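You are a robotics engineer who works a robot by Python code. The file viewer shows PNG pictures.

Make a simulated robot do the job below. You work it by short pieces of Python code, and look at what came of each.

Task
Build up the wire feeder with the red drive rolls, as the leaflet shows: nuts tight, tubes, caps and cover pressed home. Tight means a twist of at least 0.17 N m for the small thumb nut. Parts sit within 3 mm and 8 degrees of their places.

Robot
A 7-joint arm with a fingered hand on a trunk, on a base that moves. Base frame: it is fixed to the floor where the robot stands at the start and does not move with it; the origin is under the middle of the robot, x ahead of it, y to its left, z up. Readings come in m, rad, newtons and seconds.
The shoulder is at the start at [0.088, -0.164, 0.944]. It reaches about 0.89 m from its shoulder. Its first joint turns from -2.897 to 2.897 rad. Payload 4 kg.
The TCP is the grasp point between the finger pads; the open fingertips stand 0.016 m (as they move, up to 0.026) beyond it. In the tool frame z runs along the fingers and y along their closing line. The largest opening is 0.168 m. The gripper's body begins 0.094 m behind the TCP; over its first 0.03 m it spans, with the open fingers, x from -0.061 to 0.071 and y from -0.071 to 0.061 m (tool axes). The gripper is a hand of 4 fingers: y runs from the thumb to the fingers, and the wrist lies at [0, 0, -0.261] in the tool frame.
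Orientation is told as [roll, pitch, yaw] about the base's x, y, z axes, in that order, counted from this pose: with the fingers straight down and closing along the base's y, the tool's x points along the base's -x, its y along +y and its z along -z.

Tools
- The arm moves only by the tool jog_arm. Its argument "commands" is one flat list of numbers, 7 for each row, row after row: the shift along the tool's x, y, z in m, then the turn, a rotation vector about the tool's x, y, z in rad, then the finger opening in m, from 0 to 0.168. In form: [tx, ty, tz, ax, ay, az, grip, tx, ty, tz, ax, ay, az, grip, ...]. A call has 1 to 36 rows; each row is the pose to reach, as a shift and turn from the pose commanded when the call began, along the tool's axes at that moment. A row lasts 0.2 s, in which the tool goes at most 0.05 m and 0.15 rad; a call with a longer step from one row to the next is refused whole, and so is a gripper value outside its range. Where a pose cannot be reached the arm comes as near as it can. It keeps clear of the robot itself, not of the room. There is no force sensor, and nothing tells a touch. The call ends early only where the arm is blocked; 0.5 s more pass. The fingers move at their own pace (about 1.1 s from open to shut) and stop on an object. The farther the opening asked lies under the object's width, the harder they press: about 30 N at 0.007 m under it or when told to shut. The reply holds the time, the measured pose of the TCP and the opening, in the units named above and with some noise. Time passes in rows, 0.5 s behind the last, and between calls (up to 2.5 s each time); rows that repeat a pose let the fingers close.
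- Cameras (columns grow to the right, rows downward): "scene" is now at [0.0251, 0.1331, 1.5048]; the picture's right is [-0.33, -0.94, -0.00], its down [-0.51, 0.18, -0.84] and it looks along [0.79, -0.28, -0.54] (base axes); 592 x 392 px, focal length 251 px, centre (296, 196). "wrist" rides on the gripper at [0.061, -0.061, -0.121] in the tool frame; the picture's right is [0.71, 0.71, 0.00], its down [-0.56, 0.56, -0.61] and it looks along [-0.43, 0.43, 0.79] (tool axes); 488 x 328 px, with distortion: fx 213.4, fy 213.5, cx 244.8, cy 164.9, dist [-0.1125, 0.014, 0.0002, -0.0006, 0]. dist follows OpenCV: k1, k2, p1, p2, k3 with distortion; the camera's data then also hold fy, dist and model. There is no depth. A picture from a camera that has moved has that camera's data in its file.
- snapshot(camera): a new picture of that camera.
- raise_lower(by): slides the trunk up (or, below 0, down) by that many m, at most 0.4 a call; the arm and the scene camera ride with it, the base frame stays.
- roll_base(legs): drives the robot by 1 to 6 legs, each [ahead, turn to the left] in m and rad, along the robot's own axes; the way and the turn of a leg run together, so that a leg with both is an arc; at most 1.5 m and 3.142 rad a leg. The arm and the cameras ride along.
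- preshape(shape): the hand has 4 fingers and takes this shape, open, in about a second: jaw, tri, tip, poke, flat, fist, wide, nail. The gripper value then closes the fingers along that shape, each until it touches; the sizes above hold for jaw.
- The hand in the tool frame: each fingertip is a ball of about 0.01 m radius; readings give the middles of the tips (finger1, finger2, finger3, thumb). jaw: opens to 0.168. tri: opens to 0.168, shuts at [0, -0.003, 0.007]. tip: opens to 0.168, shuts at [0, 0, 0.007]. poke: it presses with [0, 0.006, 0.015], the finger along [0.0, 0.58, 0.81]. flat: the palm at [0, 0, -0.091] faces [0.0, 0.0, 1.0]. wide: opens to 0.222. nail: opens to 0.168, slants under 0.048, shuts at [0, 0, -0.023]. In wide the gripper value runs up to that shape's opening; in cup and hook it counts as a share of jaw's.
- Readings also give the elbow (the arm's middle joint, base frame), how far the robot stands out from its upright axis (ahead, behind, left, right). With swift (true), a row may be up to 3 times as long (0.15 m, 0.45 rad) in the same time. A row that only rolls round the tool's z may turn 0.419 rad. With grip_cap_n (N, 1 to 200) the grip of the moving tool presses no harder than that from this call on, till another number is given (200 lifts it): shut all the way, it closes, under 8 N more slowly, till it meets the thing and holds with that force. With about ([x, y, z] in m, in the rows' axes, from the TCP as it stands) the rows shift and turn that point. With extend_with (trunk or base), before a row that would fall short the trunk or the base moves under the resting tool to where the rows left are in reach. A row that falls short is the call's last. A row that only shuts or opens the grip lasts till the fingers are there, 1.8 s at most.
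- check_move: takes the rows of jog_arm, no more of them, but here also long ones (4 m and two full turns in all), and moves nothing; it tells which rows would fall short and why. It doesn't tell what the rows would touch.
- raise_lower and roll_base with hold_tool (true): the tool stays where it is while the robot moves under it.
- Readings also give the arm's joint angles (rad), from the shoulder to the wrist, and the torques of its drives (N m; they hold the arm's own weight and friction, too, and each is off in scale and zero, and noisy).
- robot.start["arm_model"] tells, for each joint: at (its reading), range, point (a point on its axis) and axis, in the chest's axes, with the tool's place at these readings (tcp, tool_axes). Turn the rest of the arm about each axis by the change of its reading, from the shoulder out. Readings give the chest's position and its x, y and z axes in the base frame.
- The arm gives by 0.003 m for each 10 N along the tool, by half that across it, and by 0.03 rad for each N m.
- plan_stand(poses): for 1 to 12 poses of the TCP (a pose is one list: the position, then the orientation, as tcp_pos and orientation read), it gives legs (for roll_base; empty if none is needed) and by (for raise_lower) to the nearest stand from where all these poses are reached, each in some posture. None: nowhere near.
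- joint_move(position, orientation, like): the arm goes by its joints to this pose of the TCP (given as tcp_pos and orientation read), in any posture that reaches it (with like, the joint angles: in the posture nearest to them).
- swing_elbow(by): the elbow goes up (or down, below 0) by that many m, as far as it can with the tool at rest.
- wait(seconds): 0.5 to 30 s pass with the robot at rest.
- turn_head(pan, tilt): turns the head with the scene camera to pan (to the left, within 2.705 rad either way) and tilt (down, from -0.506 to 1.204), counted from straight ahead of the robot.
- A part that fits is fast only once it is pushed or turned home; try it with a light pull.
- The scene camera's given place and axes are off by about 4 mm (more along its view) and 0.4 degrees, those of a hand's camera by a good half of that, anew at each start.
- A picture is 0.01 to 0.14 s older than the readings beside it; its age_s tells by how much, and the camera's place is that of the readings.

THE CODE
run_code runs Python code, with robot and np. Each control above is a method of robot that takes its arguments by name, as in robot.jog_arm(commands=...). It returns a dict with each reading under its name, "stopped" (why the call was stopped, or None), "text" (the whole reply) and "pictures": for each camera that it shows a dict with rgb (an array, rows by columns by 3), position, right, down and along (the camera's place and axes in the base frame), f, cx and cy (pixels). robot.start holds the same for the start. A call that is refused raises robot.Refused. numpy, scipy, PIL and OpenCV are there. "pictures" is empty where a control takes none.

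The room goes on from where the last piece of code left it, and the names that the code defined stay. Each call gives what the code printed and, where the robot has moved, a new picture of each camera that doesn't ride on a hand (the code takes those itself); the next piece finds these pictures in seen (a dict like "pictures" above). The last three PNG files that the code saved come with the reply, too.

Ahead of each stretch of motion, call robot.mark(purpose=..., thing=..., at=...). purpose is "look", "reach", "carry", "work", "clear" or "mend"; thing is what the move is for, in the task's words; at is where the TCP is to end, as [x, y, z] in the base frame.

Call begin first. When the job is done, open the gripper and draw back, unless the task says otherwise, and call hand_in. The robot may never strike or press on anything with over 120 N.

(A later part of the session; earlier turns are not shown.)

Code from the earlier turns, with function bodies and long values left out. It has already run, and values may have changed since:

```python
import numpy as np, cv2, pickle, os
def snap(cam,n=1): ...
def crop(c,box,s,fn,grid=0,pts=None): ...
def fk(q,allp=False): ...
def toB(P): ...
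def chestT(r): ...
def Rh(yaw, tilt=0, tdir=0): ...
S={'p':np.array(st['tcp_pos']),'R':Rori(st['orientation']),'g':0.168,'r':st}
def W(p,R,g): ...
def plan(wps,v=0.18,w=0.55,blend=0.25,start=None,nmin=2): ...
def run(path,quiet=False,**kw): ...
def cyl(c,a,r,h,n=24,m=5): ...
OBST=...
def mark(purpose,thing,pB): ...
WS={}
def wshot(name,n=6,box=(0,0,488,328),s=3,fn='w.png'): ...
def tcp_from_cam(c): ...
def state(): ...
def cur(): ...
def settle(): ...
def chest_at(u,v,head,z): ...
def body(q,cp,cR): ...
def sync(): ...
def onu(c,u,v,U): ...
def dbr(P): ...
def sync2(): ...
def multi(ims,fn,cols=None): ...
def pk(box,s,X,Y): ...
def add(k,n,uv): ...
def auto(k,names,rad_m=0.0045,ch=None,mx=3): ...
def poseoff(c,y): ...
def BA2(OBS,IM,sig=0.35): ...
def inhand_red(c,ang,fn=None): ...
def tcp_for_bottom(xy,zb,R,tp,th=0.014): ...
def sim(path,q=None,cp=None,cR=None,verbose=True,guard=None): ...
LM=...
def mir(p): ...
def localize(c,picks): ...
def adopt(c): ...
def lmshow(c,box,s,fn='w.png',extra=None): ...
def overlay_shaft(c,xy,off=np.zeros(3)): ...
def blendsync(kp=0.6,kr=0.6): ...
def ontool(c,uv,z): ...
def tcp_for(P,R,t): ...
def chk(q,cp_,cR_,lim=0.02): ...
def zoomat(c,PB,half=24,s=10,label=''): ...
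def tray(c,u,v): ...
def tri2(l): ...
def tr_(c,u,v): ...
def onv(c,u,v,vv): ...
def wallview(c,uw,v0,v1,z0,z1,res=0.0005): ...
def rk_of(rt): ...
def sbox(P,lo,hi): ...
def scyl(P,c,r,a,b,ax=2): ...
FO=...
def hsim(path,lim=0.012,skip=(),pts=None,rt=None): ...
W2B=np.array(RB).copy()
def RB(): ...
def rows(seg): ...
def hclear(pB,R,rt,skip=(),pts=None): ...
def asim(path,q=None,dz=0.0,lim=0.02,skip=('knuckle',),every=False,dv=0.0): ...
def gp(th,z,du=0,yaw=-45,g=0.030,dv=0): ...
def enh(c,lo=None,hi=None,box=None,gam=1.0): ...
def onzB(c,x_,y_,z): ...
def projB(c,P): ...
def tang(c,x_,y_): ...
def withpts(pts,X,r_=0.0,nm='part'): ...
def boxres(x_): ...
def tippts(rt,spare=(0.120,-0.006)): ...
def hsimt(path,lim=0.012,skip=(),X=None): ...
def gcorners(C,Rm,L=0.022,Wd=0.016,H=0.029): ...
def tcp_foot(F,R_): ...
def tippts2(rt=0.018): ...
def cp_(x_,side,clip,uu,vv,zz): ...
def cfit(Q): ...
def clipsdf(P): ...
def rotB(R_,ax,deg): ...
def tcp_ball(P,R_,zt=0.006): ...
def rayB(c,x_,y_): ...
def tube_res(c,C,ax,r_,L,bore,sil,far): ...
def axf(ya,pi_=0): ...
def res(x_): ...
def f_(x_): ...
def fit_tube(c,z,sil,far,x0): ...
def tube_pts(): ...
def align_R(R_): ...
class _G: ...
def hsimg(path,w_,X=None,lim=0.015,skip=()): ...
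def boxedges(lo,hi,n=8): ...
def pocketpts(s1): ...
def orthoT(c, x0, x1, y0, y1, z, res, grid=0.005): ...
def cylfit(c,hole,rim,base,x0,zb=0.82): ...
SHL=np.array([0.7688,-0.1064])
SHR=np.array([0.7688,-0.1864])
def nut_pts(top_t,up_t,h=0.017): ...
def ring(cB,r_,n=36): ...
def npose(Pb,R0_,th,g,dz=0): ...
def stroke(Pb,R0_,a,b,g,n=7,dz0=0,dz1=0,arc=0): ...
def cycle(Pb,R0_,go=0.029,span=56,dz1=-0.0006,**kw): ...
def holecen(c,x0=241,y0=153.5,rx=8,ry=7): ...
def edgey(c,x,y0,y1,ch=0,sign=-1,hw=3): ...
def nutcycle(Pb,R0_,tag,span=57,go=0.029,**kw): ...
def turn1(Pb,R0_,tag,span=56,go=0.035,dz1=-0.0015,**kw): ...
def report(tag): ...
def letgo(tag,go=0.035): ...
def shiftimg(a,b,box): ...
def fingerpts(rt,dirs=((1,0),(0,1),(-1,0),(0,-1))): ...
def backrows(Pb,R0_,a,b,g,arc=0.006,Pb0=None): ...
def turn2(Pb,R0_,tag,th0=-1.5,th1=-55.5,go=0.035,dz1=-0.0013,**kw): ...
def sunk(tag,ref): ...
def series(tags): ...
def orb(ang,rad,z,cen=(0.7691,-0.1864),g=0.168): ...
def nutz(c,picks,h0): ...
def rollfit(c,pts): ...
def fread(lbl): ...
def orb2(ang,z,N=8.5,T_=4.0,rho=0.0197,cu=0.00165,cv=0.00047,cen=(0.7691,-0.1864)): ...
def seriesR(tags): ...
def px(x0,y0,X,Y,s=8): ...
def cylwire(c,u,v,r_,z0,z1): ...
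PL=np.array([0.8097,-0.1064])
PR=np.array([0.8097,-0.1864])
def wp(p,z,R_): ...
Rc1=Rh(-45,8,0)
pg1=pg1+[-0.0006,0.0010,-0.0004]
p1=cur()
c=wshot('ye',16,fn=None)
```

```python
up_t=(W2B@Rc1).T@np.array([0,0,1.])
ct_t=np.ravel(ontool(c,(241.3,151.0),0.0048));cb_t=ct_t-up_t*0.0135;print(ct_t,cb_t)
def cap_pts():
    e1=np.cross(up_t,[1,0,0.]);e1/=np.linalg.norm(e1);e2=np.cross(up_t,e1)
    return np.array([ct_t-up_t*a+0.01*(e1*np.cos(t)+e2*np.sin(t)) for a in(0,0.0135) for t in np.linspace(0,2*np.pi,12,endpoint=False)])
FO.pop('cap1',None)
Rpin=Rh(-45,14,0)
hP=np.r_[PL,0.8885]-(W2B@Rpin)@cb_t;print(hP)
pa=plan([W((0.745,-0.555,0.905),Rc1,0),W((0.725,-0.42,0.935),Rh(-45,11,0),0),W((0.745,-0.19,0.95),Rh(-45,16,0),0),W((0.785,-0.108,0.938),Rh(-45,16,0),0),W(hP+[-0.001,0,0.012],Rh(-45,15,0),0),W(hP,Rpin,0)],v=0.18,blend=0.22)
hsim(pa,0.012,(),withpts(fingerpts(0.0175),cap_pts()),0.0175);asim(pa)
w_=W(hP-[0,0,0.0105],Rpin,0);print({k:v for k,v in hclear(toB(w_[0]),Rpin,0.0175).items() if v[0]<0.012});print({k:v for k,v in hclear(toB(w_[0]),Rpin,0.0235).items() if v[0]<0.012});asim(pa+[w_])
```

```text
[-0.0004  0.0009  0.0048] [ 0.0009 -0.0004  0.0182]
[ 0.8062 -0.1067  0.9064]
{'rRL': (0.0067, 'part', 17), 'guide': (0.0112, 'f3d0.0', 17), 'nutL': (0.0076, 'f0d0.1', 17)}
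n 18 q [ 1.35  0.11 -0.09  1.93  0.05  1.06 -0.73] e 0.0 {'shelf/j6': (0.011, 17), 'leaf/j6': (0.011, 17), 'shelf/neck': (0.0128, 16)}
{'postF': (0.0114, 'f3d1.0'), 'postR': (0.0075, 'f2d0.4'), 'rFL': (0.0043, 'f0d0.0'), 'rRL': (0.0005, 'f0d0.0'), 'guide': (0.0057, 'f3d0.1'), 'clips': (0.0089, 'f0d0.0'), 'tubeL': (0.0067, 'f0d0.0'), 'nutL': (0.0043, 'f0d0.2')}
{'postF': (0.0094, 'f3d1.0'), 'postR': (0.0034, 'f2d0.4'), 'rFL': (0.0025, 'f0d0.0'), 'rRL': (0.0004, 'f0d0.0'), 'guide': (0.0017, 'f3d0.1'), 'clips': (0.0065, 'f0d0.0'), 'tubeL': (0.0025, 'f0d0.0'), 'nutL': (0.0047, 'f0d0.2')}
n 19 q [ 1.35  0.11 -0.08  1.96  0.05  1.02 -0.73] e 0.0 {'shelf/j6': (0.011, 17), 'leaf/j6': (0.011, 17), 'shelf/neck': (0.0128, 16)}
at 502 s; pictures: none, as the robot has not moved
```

```python
Rpin=Rh(-45,13.4,0)
hP=np.r_[PL,0.8885]-(W2B@Rpin)@cb_t
pa=plan([W((0.745,-0.555,0.905),Rc1,0),W((0.725,-0.42,0.935),Rh(-45,11,0),0),W((0.745,-0.19,0.95),Rh(-45,16,0),0),W((0.785,-0.108,0.938),Rh(-45,16,0),0),W(hP+[-0.001,0,0.012],Rh(-45,14.6,0),0),W(hP,Rpin,0)],v=0.18,blend=0.22)
asim(pa)
mark('carry','black cap',hP)
run(pa);state()
c=wshot('yf',16,fn=None)
LM['nutL']=np.r_[SHL+[0.0003,0],0.893];LM['nutR']=np.r_[SHR+[0.0003,0],0.893]
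lmshow(c,(60,0,420,250),4,'b.png')
Q=np.vstack([ring(np.r_[PL,0.876],0.02,48),ring(np.r_[PL,0.876],0.0043,12)])
crop(enh(c,0,190,gam=0.7),(200,70,280,180),9,'a.png',10,projB(c,Q))
```

```text
n 18 q [ 1.35  0.11 -0.08  1.92  0.05  1.07 -0.73] e 0.0 {'shelf/j6': (0.0082, 17), 'leaf/j6': (0.0082, 17), 'shelf/neck': (0.011, 16)}
t 505.8 tcpB [ 0.8062 -0.1056  0.9087] err [-0.1681  1.1055  2.3079] rot [-0.172   1.0567 -1.4483] w 0.0184 stop None
  q [1.33, 0.141, -0.073, 1.904, 0.047, 1.08, -0.735] tau [1.7, 0.75, -4.42, -8.68, 0.19, -0.42, 0.01] chest z 0.9373
  tips [[0.0171, -0.0002, 0.0049], [0.0002, 0.0183, 0.0059], [-0.0174, 0.0001, 0.0056], [0.0007, -0.0162, 0.0058]]
settled [ 0.8049 -0.1066  0.9069] err mm [-1.4922  0.1024  0.5023] rot mrad [-0.916   2.0985 -1.3173]
at 506 s; pictures: scene, b.png, a.png
```

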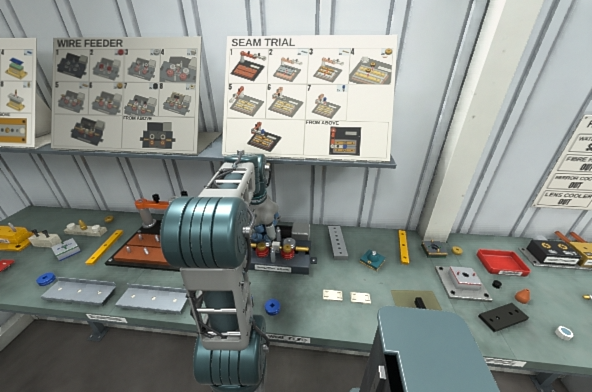

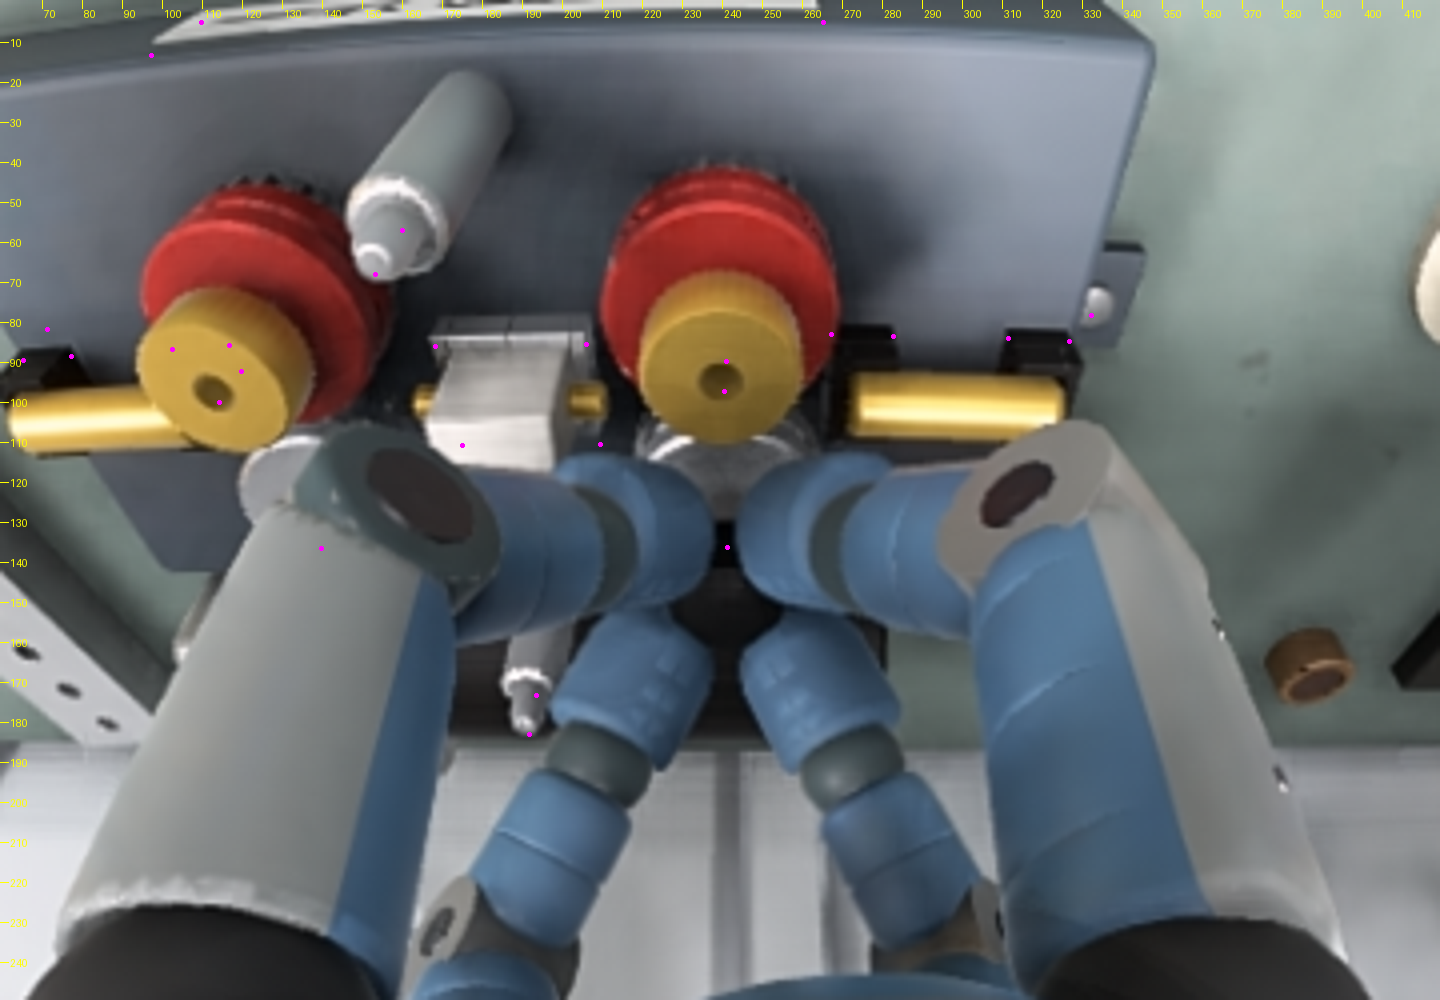

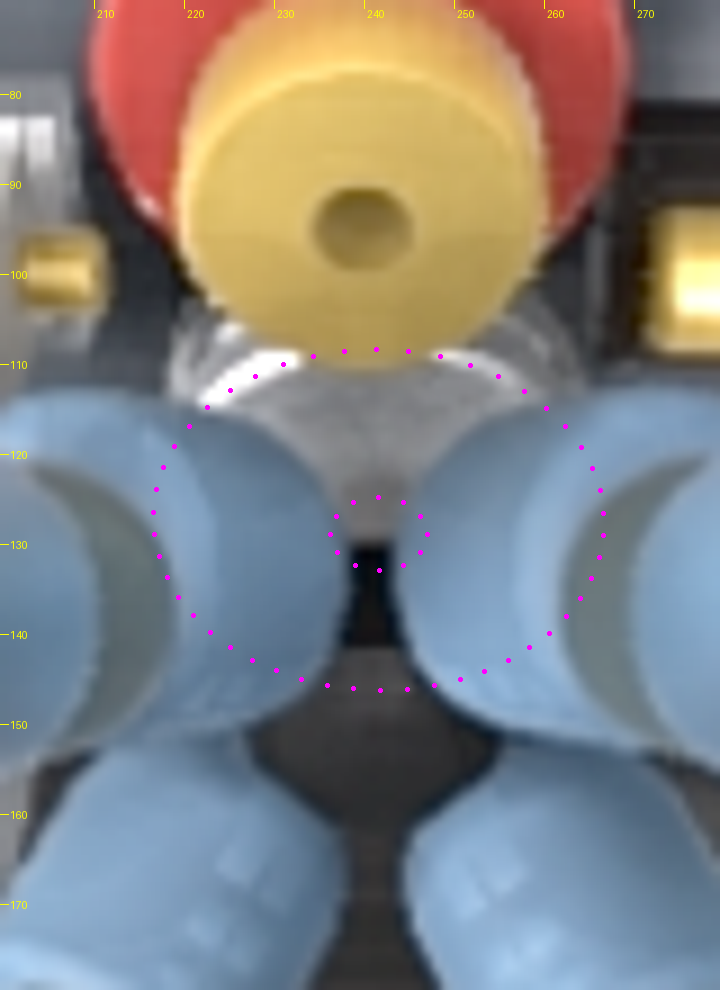

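```python
picks=dict(nutL=(239.8,94.9),nutR=(112.8,97.6),postF=(152.5,65.0),postR=(190.9,180.8),co1=(310.0,81.3),co2=(327.0,81.7),ci2=(283.0,80.5),skFL=(206.0,83.0),skFR=(167.5,83.7),labHiR=(97.8,10.0),labHi=(264.3,1.3))
cl_=localize(c,picks)
p_,R_=tcp_from_cam(cl_)
ct_t=np.ravel(ontool(c,(240.9,151.7),0.0045));cb_t=ct_t-up_t*0.0135
print('tcp',toB(p_),'cmd',cur(),'cap bottom',toB(p_+R_@cb_t),'top',toB(p_+R_@ct_t),'pin',PL,LM['pinL'])
sc=snap('scene',12)
cp,cR=chestT(S['r']);bd=body(np.array(S['r']['joint angles']),cp,cR)
print({k:round(float(OBST['shelf'](toB(v)).min()),4) for k,v in bd.items()},{k:round(float(OBST['bracket'](toB(v)).min()),4) for k,v in bd.items()})
crop(sc,(200,130,300,220),10,'a.png',10)
```

```text
offset [ 0.7452 -5.2664 -0.8994  0.9359  0.3752  0.4849] res px [ 0.2 -0.4  0.6 -0.2 -0.5 -0.4  0.4  0.1  1.3  0.2 -0.2  0.4 -0.4  0.3 -0.5 -0.2  0.1 -0.2 -1.6  0.5  0.4  0.5]
tcp [ 0.8064 -0.1063  0.908 ] cmd [ 0.8064 -0.1067  0.9064] cap bottom [ 0.81   -0.1062  0.8905] top [ 0.8087 -0.1062  0.9039] pin [ 0.8097 -0.1064] [ 0.81   -0.1066  0.8843]
{'j6': 0.0095, 'j5': 0.0781, 'cable': 0.119, 'fore': 0.1423, 'elbow': 0.2786, 'upper': 0.285, 'j3': 0.3481, 'j2': 0.3976, 'neck': 0.0108, 'palm': 0.104, 'knuckle': 0.1767, 'cam': 0.1464} {'j6': 0.0834, 'j5': 0.0971, 'cable': 0.1392, 'fore': 0.1029, 'elbow': 0.1351, 'upper': 0.179, 'j3': 0.3201, 'j2': 0.4098, 'neck': 0.0985, 'palm': 0.1302, 'knuckle': 0.1717, 'cam': 0.1979}
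at 506 s; pictures: a.png
```

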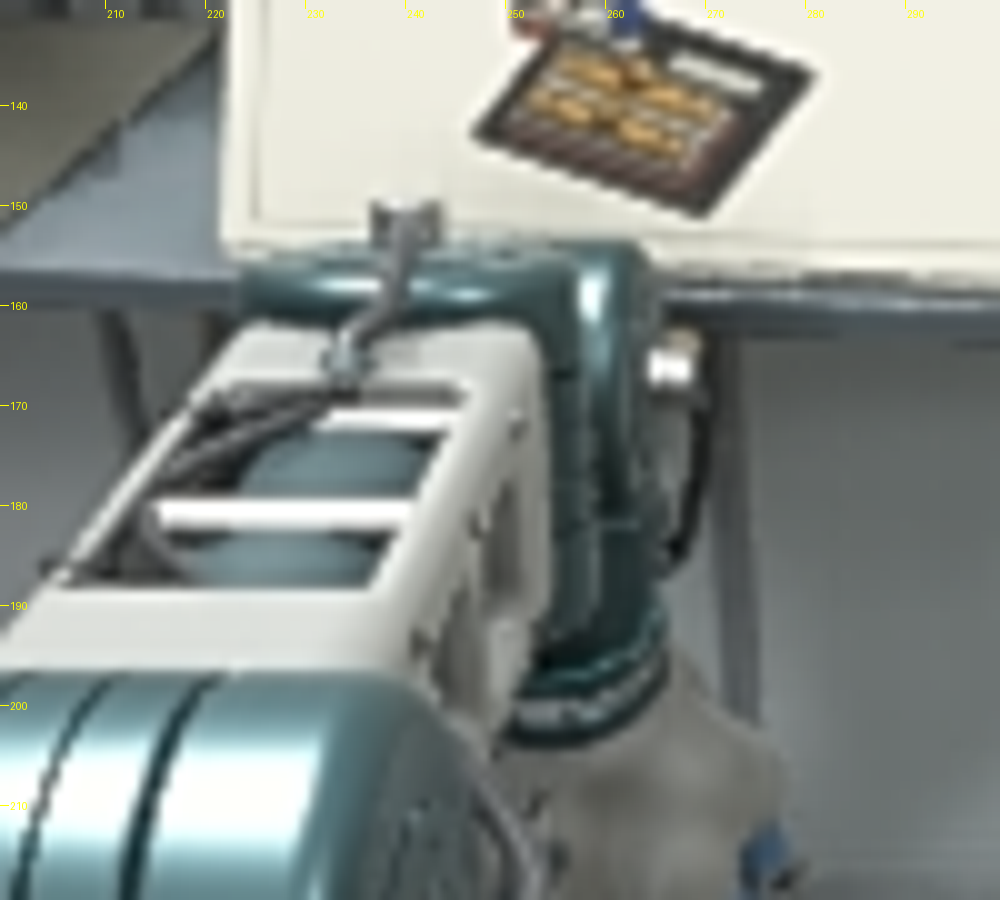

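```python
p1=cur()+[0.0001,-0.0002,-0.0115]
mark('carry','black cap',p1)
run([W(cur()+[0,-0.0002,dz],Rpin,0) for dz in (-0.003,-0.0062,-0.009)]+[W(p1,Rpin,0)]);state()
c=wshot('yg',16,fn=None)
multi([crop(enh(WS[k],0,190,gam=0.6),(205,85,280,180),9,None,10) for k in('yf','yg')],'a.png')
```

```text
t 507.0 tcpB [ 0.806  -0.1074  0.8958] err [-0.4881 -0.481   0.9079] rot [ 0.5156  0.3488 -2.2848] w 0.0186 stop None
  q [1.332, 0.145, -0.07, 1.943, 0.038, 1.035, -0.731] tau [0.05, 0.24, -5.05, -8.13, 0.35, -0.19, -0.05] chest z 0.9369
  tips [[0.0171, -0.0002, 0.0049], [0.0002, 0.0183, 0.0059], [-0.0174, 0.0001, 0.0056], [0.0007, -0.0162, 0.0058]]
settled [ 0.8073 -0.1071  0.8944] err mm [ 0.8409 -0.2104 -0.487 ] rot mrad [ 1.1455 -0.6967 -3.5398]
at 507 s; pictures: scene, a.png
```

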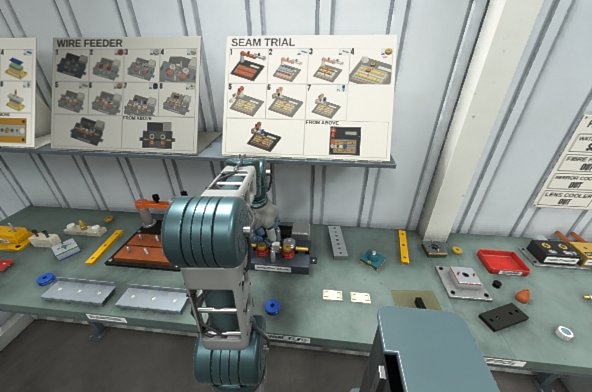

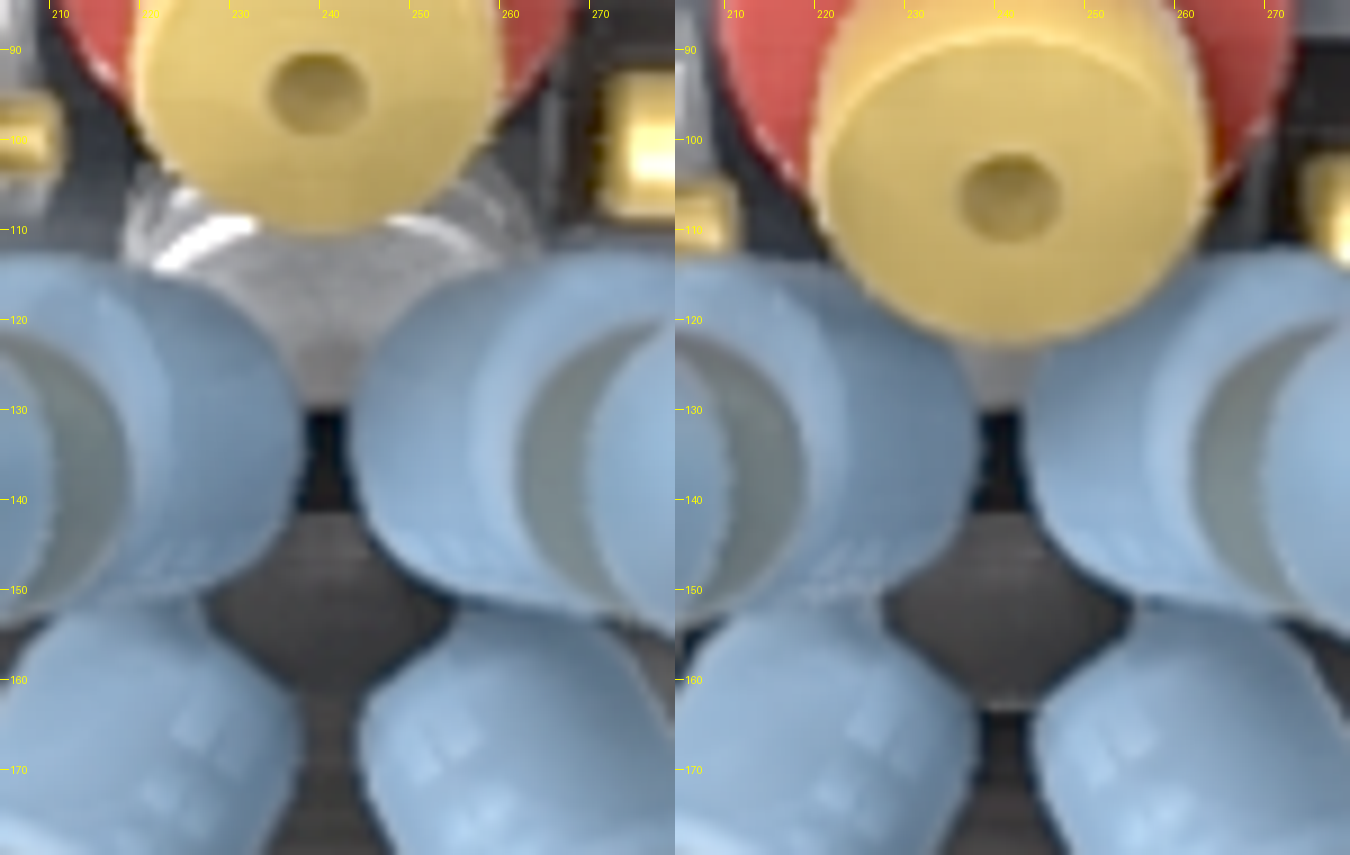

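```python
Rpr=Rh(-45,14.8,0)
pp=np.r_[PL+[0.0008,-0.0002],0.9140]
asim(plan([W(pp,Rpr,0.028)]));asim(plan([W(pp,Rpr,0.028),W(pp-[0,0,0.007],Rpr,0)]))
mark('clear','black cap',pp)
p0=cur()
run([W(p0,Rpin,0.028),W(p0+[0.0005,0,0.006],Rh(-45,13.8,0),0.028),W(p0+[0.002,0,0.014],Rh(-45,14.4,0),0.028),W(pp,Rpr,0.028)]);state()
c=wshot('yh',16,fn=None)
Q=np.vstack([ring(np.r_[PL,0.876],0.01,24),ring(np.r_[PL,0.8895],0.01,24)])
multi([crop(enh(c,0,190,gam=0.6),(205,70,280,170),9,None,10),crop(enh(c,0,190,gam=0.6),(205,70,280,170),9,None,10,projB(c,np.vstack([Q,LM['nutL']])))],'a.png')
```

```text
n 4 q [ 1.33  0.14 -0.09  1.9   0.05  1.07 -0.74] e 0.0 {'shelf/j6': (0.0087, 0), 'leaf/j6': (0.0084, 0), 'shelf/neck': (0.0079, 3)}
n 5 q [ 1.33  0.14 -0.08  1.92  0.05  1.04 -0.74] e 0.0 {'shelf/j6': (0.0087, 0), 'leaf/j6': (0.0084, 0), 'shelf/neck': (0.0113, 2)}
t 508.9 tcpB [ 0.8095 -0.1088  0.9145] err [-1.0321 -2.2275  0.5   ] rot [ 2.9284  6.5075 -3.7136] w 0.0275 stop None
  q [1.333, 0.147, -0.082, 1.895, 0.04, 1.079, -0.737] tau [0.52, 0.04, -5.87, -14.27, 0.1, -0.92, -0.05] chest z 0.9367
  tips [[0.0233, 0.0001, 0.0069], [0.0003, 0.0227, 0.0057], [-0.0232, -0.0005, 0.0069], [-0.0007, -0.0238, 0.0066]]
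settled [ 0.8093 -0.1087  0.9153] err mm [-1.1985 -2.1474  1.2737] rot mrad [ 3.7857  7.0896 -0.9661]
at 509 s; pictures: scene, a.png
```

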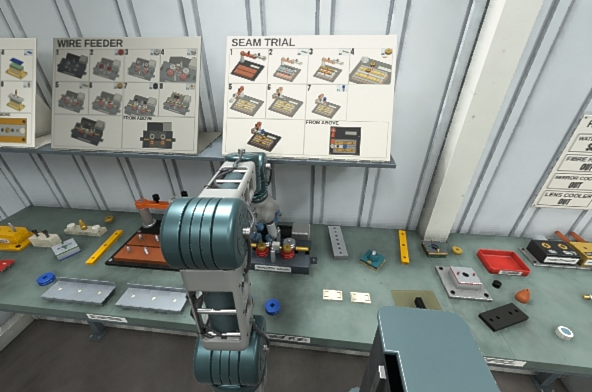

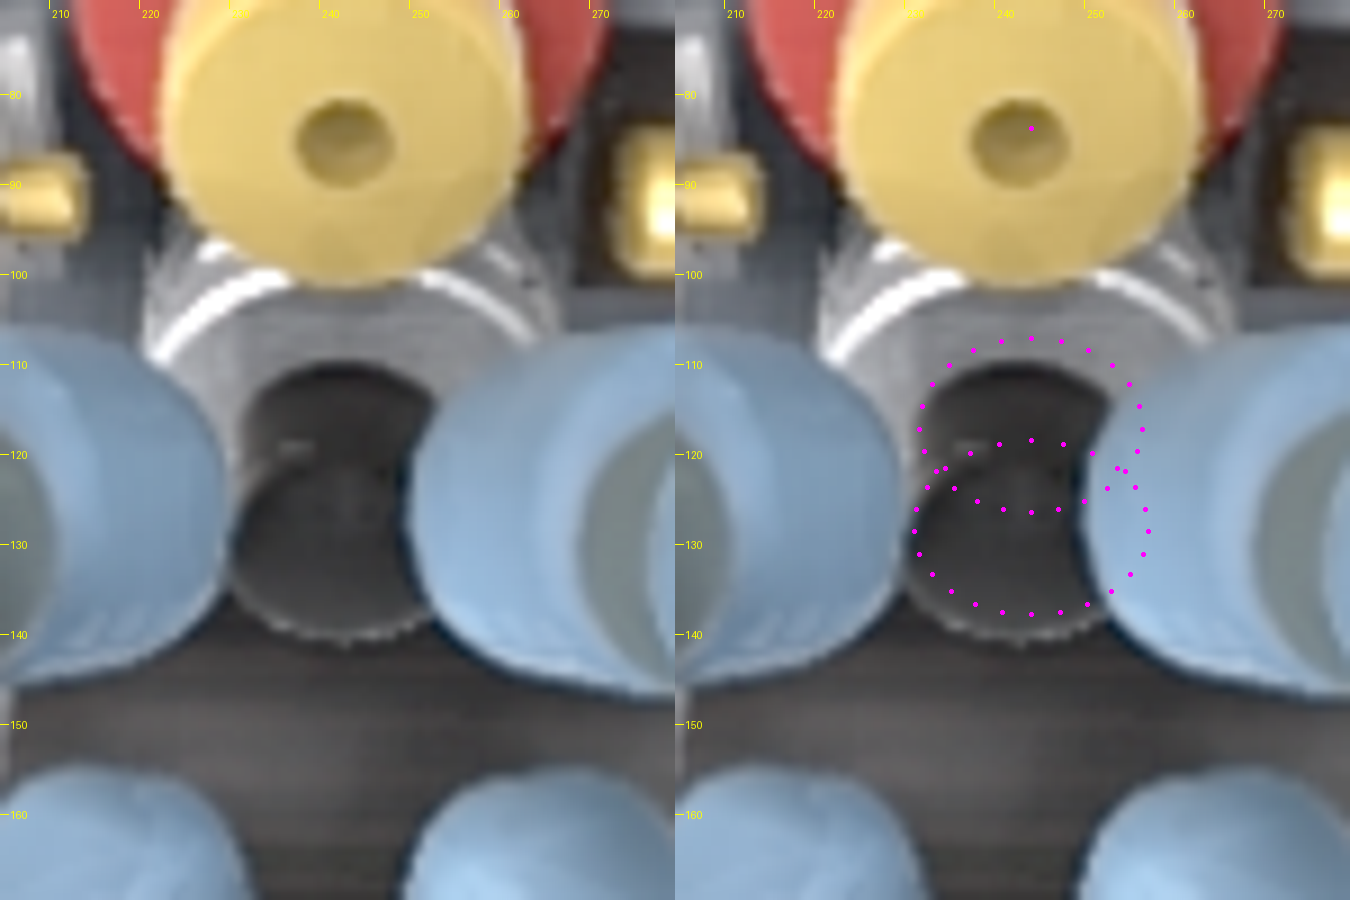

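```python
_body0=body
def body(q,cp,cR):
    o=_body0(q,cp,cR);p,R,pts=fk(q,True);p=cp+cR@p;R=cR@R
    o['neck']=np.vstack([cyl(p-R[:,2]*0.1925,R[:,2],0.0412,0.0475,48,20),cyl(p-R[:,2]*0.25,R[:,2],0.0395,0.011,48,8)]);return o
Rpr=Rh(-45,16.4,0)
pp=np.r_[PL+[0.0004,0.0],0.9135]
pq=np.r_[PL+[0.0016,0.0],0.895]
asim([W(cur(),S['R'],0)]);asim([W(pp,Rpr,0)]);asim([W(pq+[0,0,0.012],Rpr,0)])
mark('mend','black cap',pp)
run([W(pp,Rpr,0.028),W(pp,Rpr,0)]);state()
c=wshot('yi',12,fn=None);crop(enh(c,0,190,gam=0.6),(200,70,285,190),8,'a.png',10)
```

```text
n 1 q [ 1.33  0.15 -0.09  1.9   0.05  1.07 -0.74] e 0.0 {'shelf/j6': (0.0106, 0), 'leaf/j6': (0.0106, 0), 'shelf/neck': (-0.001, 0)}
n 1 q [ 1.32  0.15 -0.11  1.94  0.05  1.03 -0.74] e 0.0 {'shelf/j6': (0.018, 0), 'leaf/j6': (0.018, 0), 'shelf/neck': (0.0062, 0), 'leaf/neck': (0.0062, 0)}
n 1 q [ 1.32  0.15 -0.1   1.95  0.05  1.01 -0.74] e 0.0 {'shelf/j6': (0.0168, 0), 'leaf/j6': (0.0168, 0), 'shelf/neck': (0.0079, 0)}
t 510.5 tcpB [ 0.8102 -0.1075  0.9155] err [ 0.1345 -1.1113  2.    ] rot [-1.5723 -1.2552 -2.3763] w 0.0 stop None
  q [1.325, 0.148, -0.112, 1.934, 0.056, 1.033, -0.744] tau [-0.02, -0.03, -4.91, -9.06, 0.08, -0.48, -0.04] chest z 0.9371
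  tips [[0.0109, 0.0, 0.0087], [0.0003, 0.0117, 0.008], [-0.0115, -0.0004, 0.0096], [-0.0007, -0.01, 0.0081]]
settled [ 0.8098 -0.1076  0.9135] err mm [-0.2988 -1.206   0.0019] rot mrad [-2.1085 -0.1157 -1.4415]
at 510 s; pictures: scene, a.png
```

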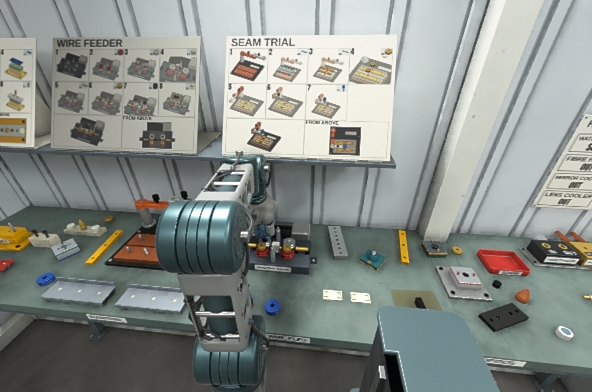

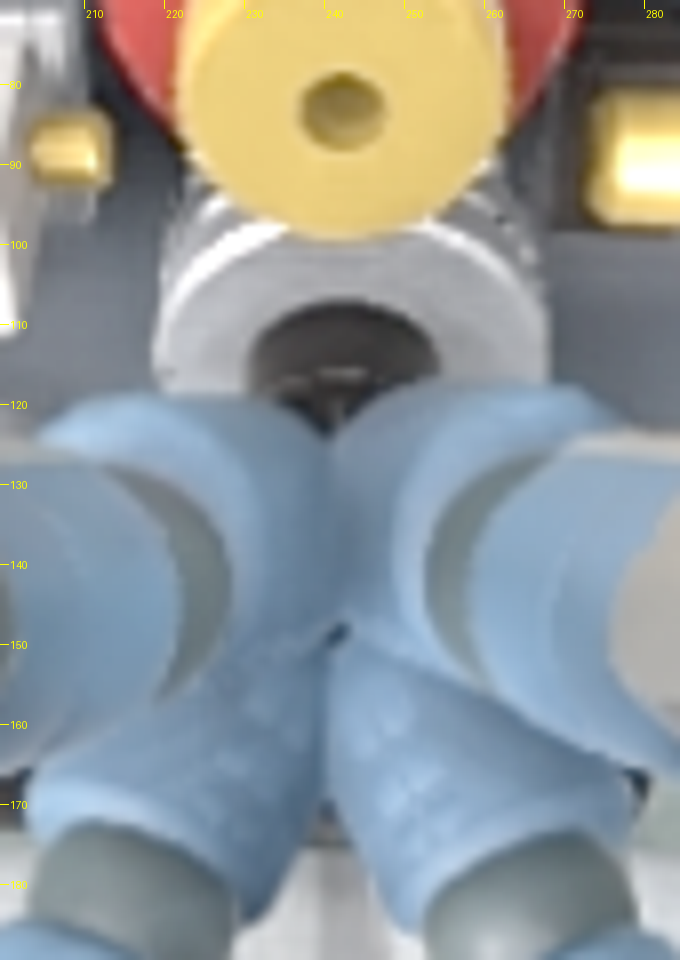

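```python
pq=np.r_[PL+[0.0030,0.0008],0.8975]
mark('work','black cap',pq)
run([W(np.r_[PL+[0.0016,0.0008],0.9105],Rpr,0),W(np.r_[PL+[0.002,0.0008],0.906],Rpr,0),W(np.r_[PL+[0.0025,0.0008],0.9015],Rpr,0),W(pq,Rpr,0)]);state()
c=wshot('yj',12,fn=None);multi([crop(enh(WS[k],0,190,gam=0.6),(200,70,285,190),8,None,10) for k in('yi','yj')],'a.png')
```

```text
t 511.6 tcpB [ 0.8105 -0.1062  0.9134] err [-2.2074 -0.6333 15.9   ] rot [-1.0841 -7.5572 -3.3637] w 0.0 stop None
  q [1.321, 0.15, -0.106, 1.943, 0.052, 1.014, -0.738] tau [0.01, 0.19, 2.86, 4.7, -0.15, 0.44, -0.01] chest z 0.9379
  tips [[0.0098, 0.0002, 0.0074], [0.0002, 0.0097, 0.0071], [-0.0104, 0.0, 0.0082], [-0.0003, -0.0094, 0.0075]]
settled [ 0.811  -0.105   0.9122] err mm [-1.6838  0.5795 14.7377] rot mrad [ 1.8523 -8.139  -1.7517]
at 512 s; pictures: scene, a.png
```

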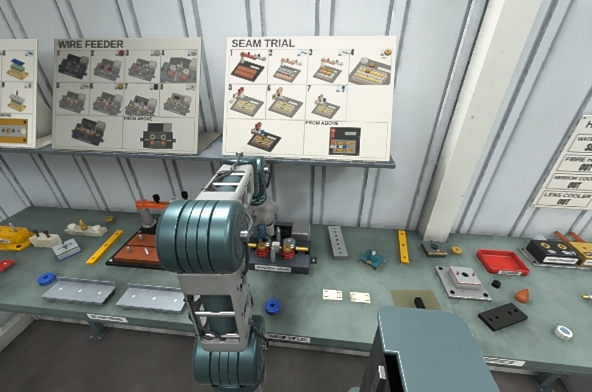

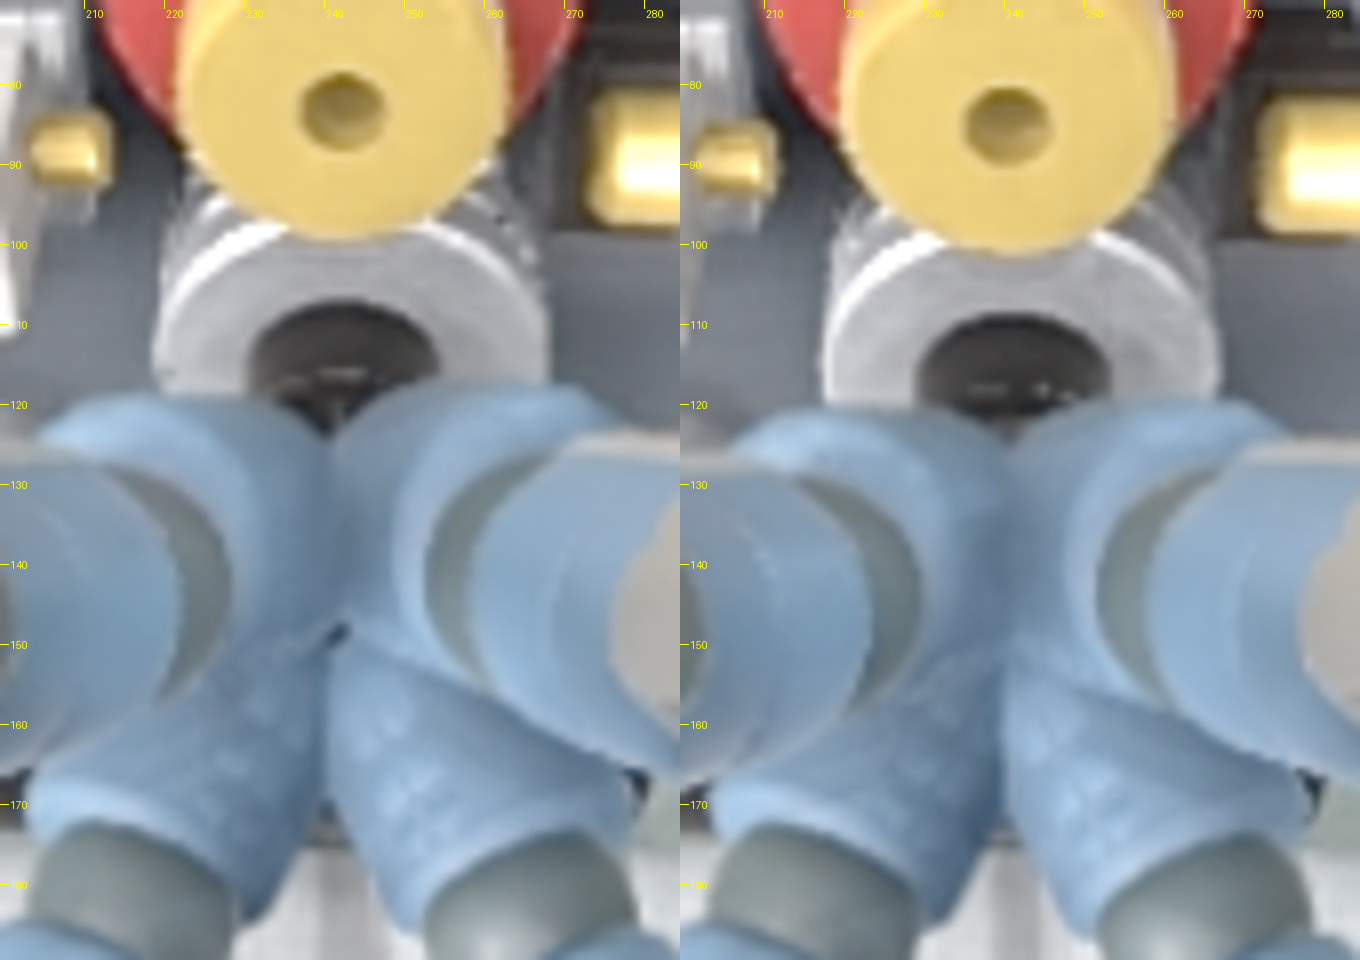

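```python
c=snap('wrist',24);WS['yj']=dict(c,r=S['r'])
lmshow(c,(90,0,370,200),5,'b.png')
lmshow(WS['yh'],(90,0,370,200),5,'a.png')
```

```text
at 512 s; pictures: b.png, a.png
```

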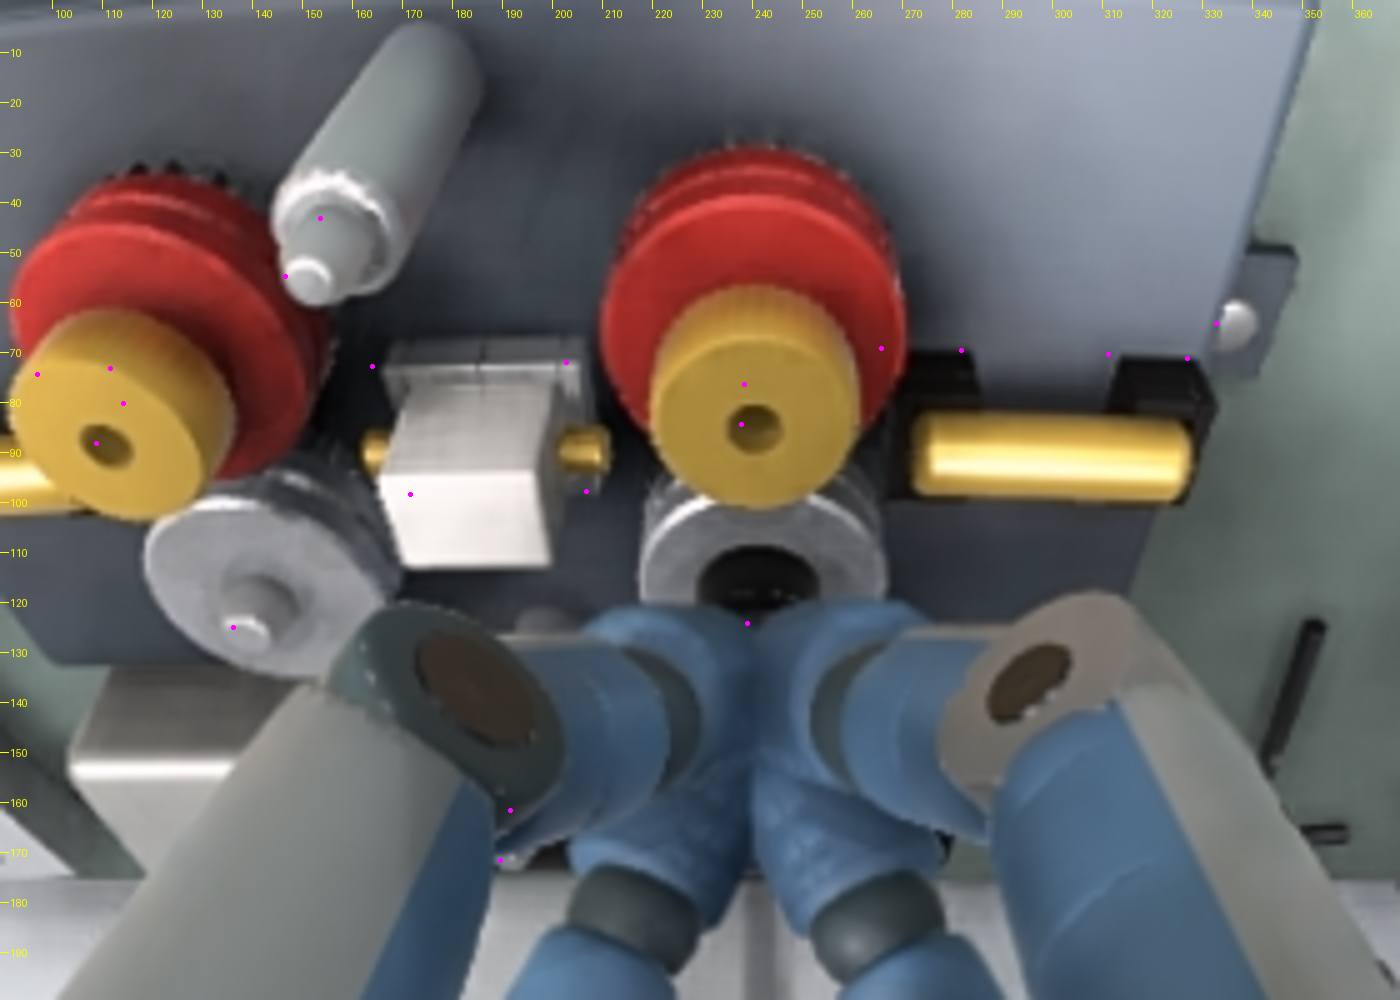

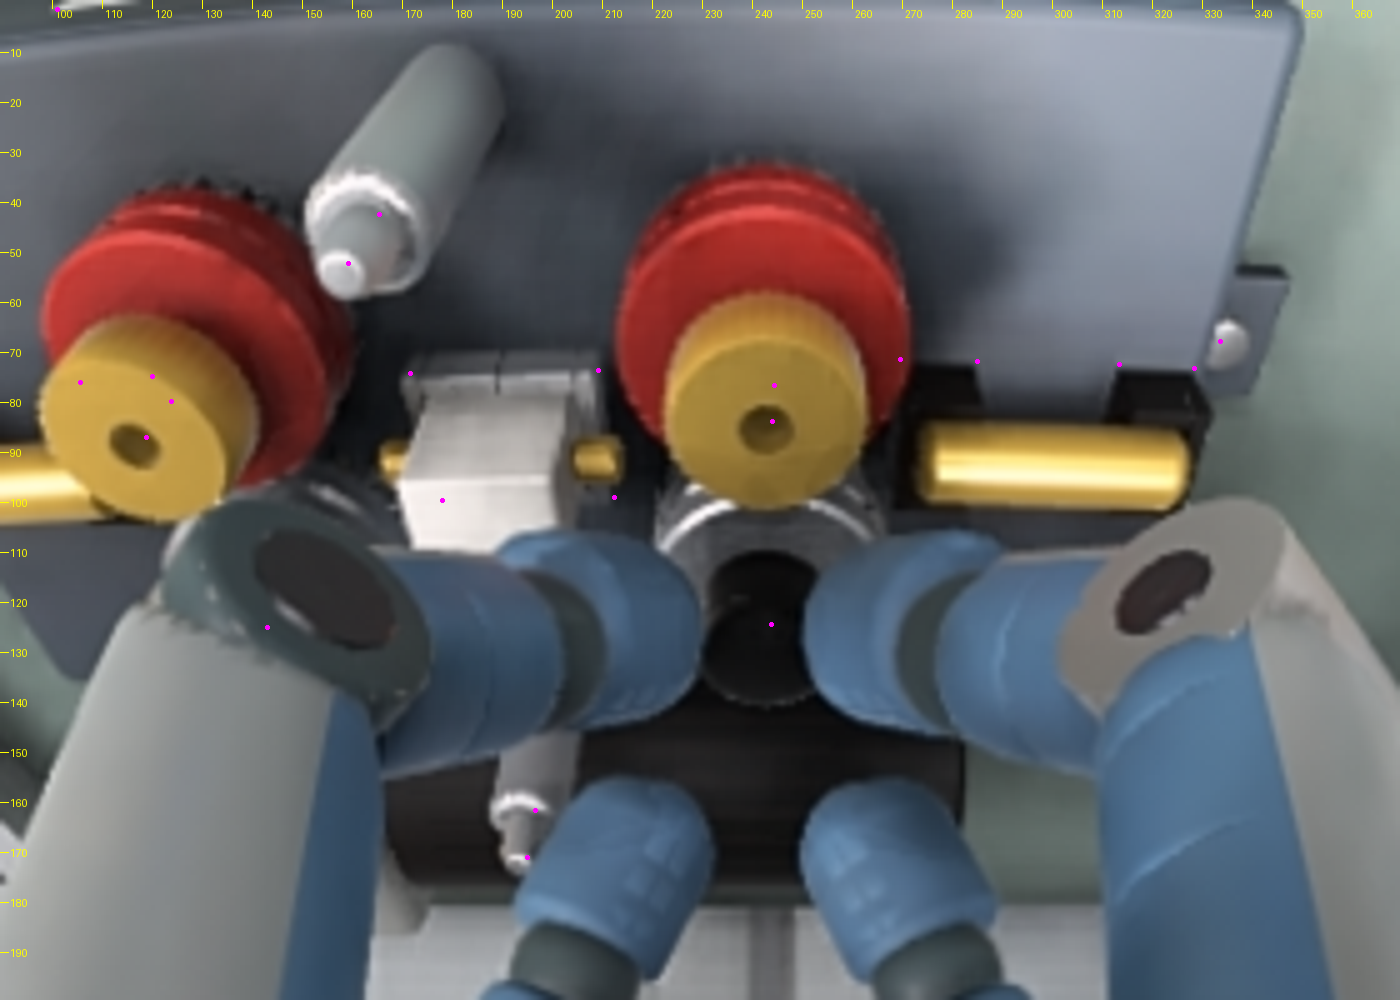

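```python
def capz(cl_,uv,du,PP=PL):
    o,d=rayB(cl_,*uv);t=(PP[0]+du-o[0])/d[0];return o+t*d
cj=localize(WS['yj'],dict(nutL=(240.4,85.2),nutR=(110.8,88.7),postF=(150.9,55.5),pinR=(138.5,125.3),co1=(313.6,70.5),co2=(329.2,70.8),ci2=(283.8,69.8),skFL=(205.2,72.5),skFR=(166.3,73.0)))
print('tcp',toB(tcp_from_cam(cj)[0]))
yb_=edgey(WS['yj'],241,104,112,1,-1,2);print(yb_,'base',capz(cj,(241,yb_),-0.01),'seam',capz(cj,(241,118.0),-0.01))
ch=localize(WS['yh'],dict(nutL=(242.8,85.4),nutR=(116.4,88.7),postF=(157.7,54.2),postR=(193.0,171.5),co1=(312.5,73.3),co2=(328.2,73.7),ci2=(284.7,72.5),skFL=(208.5,74.2),skFR=(170.3,74.5)))
print('tcp',toB(tcp_from_cam(ch)[0]))
yb_=edgey(WS['yh'],242,106,114,1,-1,2);print(yb_,'base',capz(ch,(242.5,yb_),-0.01),'far rim',capz(ch,(242.5,140.7),0.01))
print('roll edge',onzB(cj,217.3,115,0.876),onzB(cj,267,115,0.876),'cap sides',onzB(cj,229,117,0.877),onzB(cj,253.3,117,0.877))
Q=np.vstack([ring(np.r_[PL,0.876],0.02,48),ring(np.r_[PL,0.876],0.01,24),ring(np.r_[PR,0.876],0.02,48)])
crop(enh(cj,0,220,gam=0.7),(110,80,280,145),11,'a.png',10,projB(cj,Q))
```

```text
offset [ 0.5886 -0.9026 -1.3789 -0.2822 -1.6755 -0.2028] res px [ 0.3 -0.3  0.5 -0.1 -0.7 -0.1 -0.1  0.1 -0.2  0.1 -0.1  0.6  0.2  0.1 -0.  -0.2 -0.   0.1]
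tcp [ 0.8108 -0.1068  0.9121]
108.58264643257587 base [ 0.7997 -0.1068  0.8781] seam [ 0.7997 -0.1067  0.8883]
offset [ 0.3366 -2.5328  0.3635 -0.4789  0.5984 -1.2356] res px [ 0.2 -0.4  0.8 -0.5 -0.3 -0.4  1.   0.6  0.2 -0.  -0.3  0.3 -0.4  0.1 -0.4  0.2  0.   0.6]
tcp [ 0.8091 -0.1081  0.9143]
109.58268505991146 base [ 0.7997 -0.1069  0.8779] far rim [ 0.8197 -0.107   0.8916]
roll edge [ 0.8078 -0.1254  0.876 ] [ 0.8078 -0.0866  0.876 ] cap sides [ 0.809  -0.1163  0.877 ] [ 0.8091 -0.0973  0.877 ]
at 512 s; pictures: a.png
```

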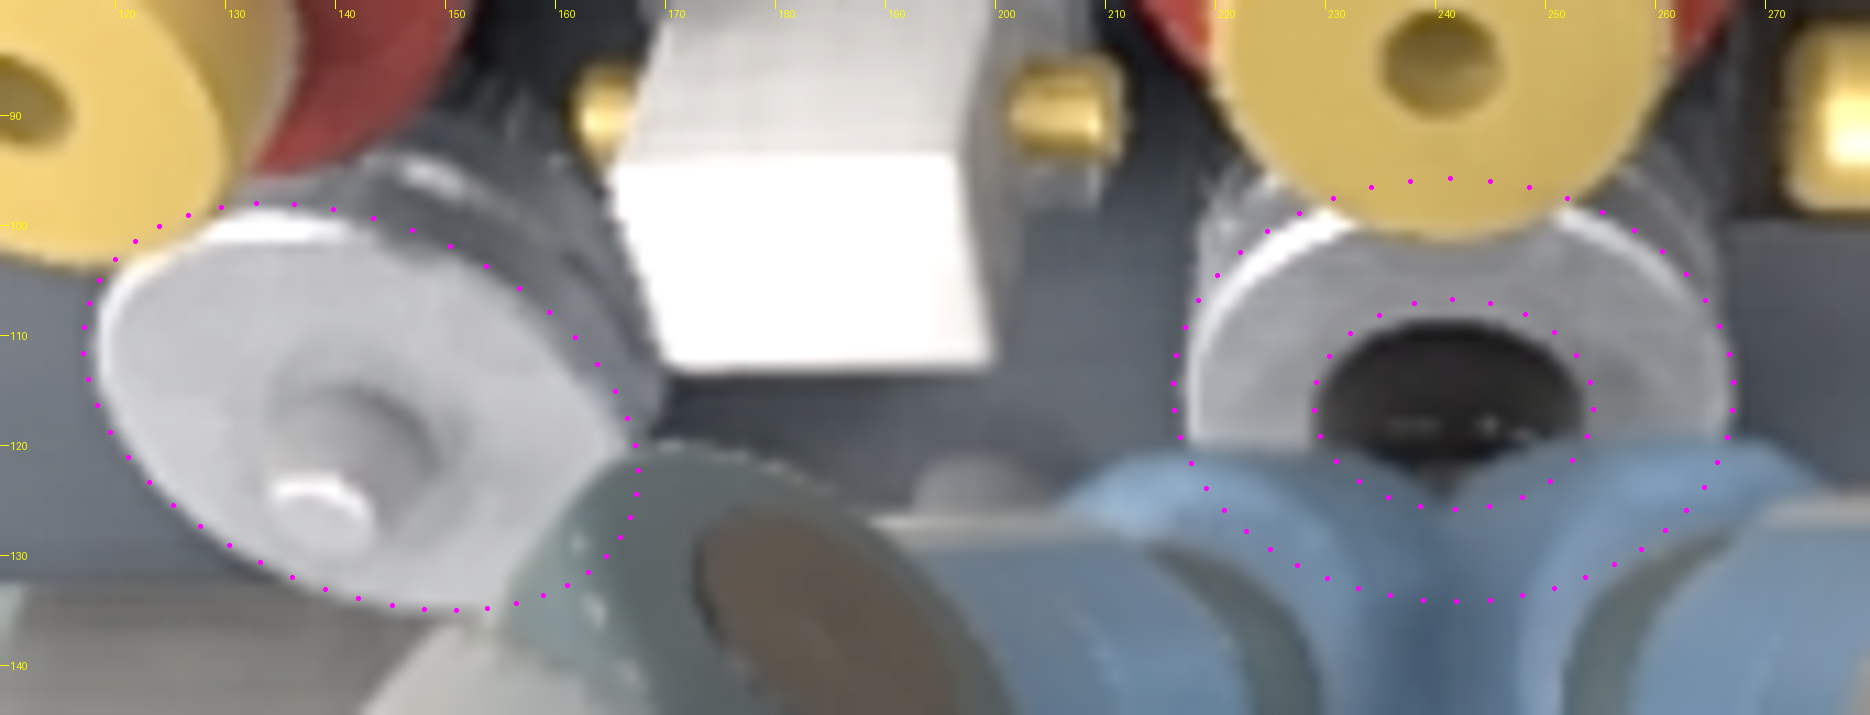

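```python
Rt=Rh(-45,14.8,0)
pgp=tcp_ball(np.r_[PL+[0.0002,-0.0001],0.8892],Rt,0.0066)
pu=np.r_[PL+[0.0005,0],0.9165]
pa=[W(np.r_[PL+[0.002,0.0005],0.906],Rpr,0),W(pu,Rpr,0),W(pu,Rpr,0.029),W(pgp+[0.0005,0,0.012],Rh(-45,15.8,0),0.029),W(pgp+[0,0,0.004],Rh(-45,15,0),0.029),W(pgp,Rt,0.029),W(pgp,Rt,0.029)]
asim(pa);print({k:v for k,v in hclear(pgp,Rt,0.024).items() if v[0]<0.006})
mark('reach','black cap',pgp)
run(pa);wshot('yk',12,fn=None)
run([W(pgp,Rt,0),W(pgp,Rt,0)],grip_cap_n=6);wshot('yl',12,fn=None)
multi([crop(enh(WS[k],0,190,gam=0.6),(205,85,280,180),9,None,10) for k in('yk','yl')],'a.png')
```

```text
n 7 q [ 1.33  0.15 -0.07  1.96  0.04  1.   -0.73] e 0.0 {'shelf/j6': (0.0134, 5), 'leaf/j6': (0.0128, 5), 'shelf/neck': (0.0048, 1)}
{'postR': (0.0026, 'f2d0.4'), 'rFL': (0.0034, 'f0d0.0'), 'rRL': (-0.0005, 'f0d0.0'), 'guide': (0.0013, 'f3d0.1'), 'clips': (0.0058, 'f0d0.0'), 'tubeL': (0.0021, 'f0d0.0')}
t 514.0 tcpB [ 0.81   -0.1075  0.8981] err [ 1.8219 -0.9869  2.519 ] rot [-0.6025  5.8416 -2.0752] w 0.0297 stop None
  q [1.323, 0.155, -0.079, 1.953, 0.045, 1.012, -0.737] tau [-0.28, -0.12, -5.06, -9.33, 0.12, -0.35, -0.02] chest z 0.9375
  tips [[0.0243, -0.0002, 0.0059], [0.0, 0.0238, 0.0065], [-0.024, 0.0003, 0.0053], [0.0003, -0.0245, 0.0061]]
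t 515.3 tcpB [ 0.8098 -0.1068  0.8987] err [ 1.6097 -0.2555  3.119 ] rot [-0.674   3.0364 -1.7202] w 0.0201 stop None
  q [1.323, 0.155, -0.079, 1.951, 0.045, 1.011, -0.737] tau [-0.49, -0.13, -5.06, -7.48, -0.09, 0.23, -0.03] chest z 0.9375
  tips [[0.0187, -0.0005, 0.0045], [0.0001, 0.0158, 0.0054], [-0.0152, 0.0003, 0.0057], [0.0001, -0.0183, 0.0058]]
at 515 s; pictures: scene, a.png
```

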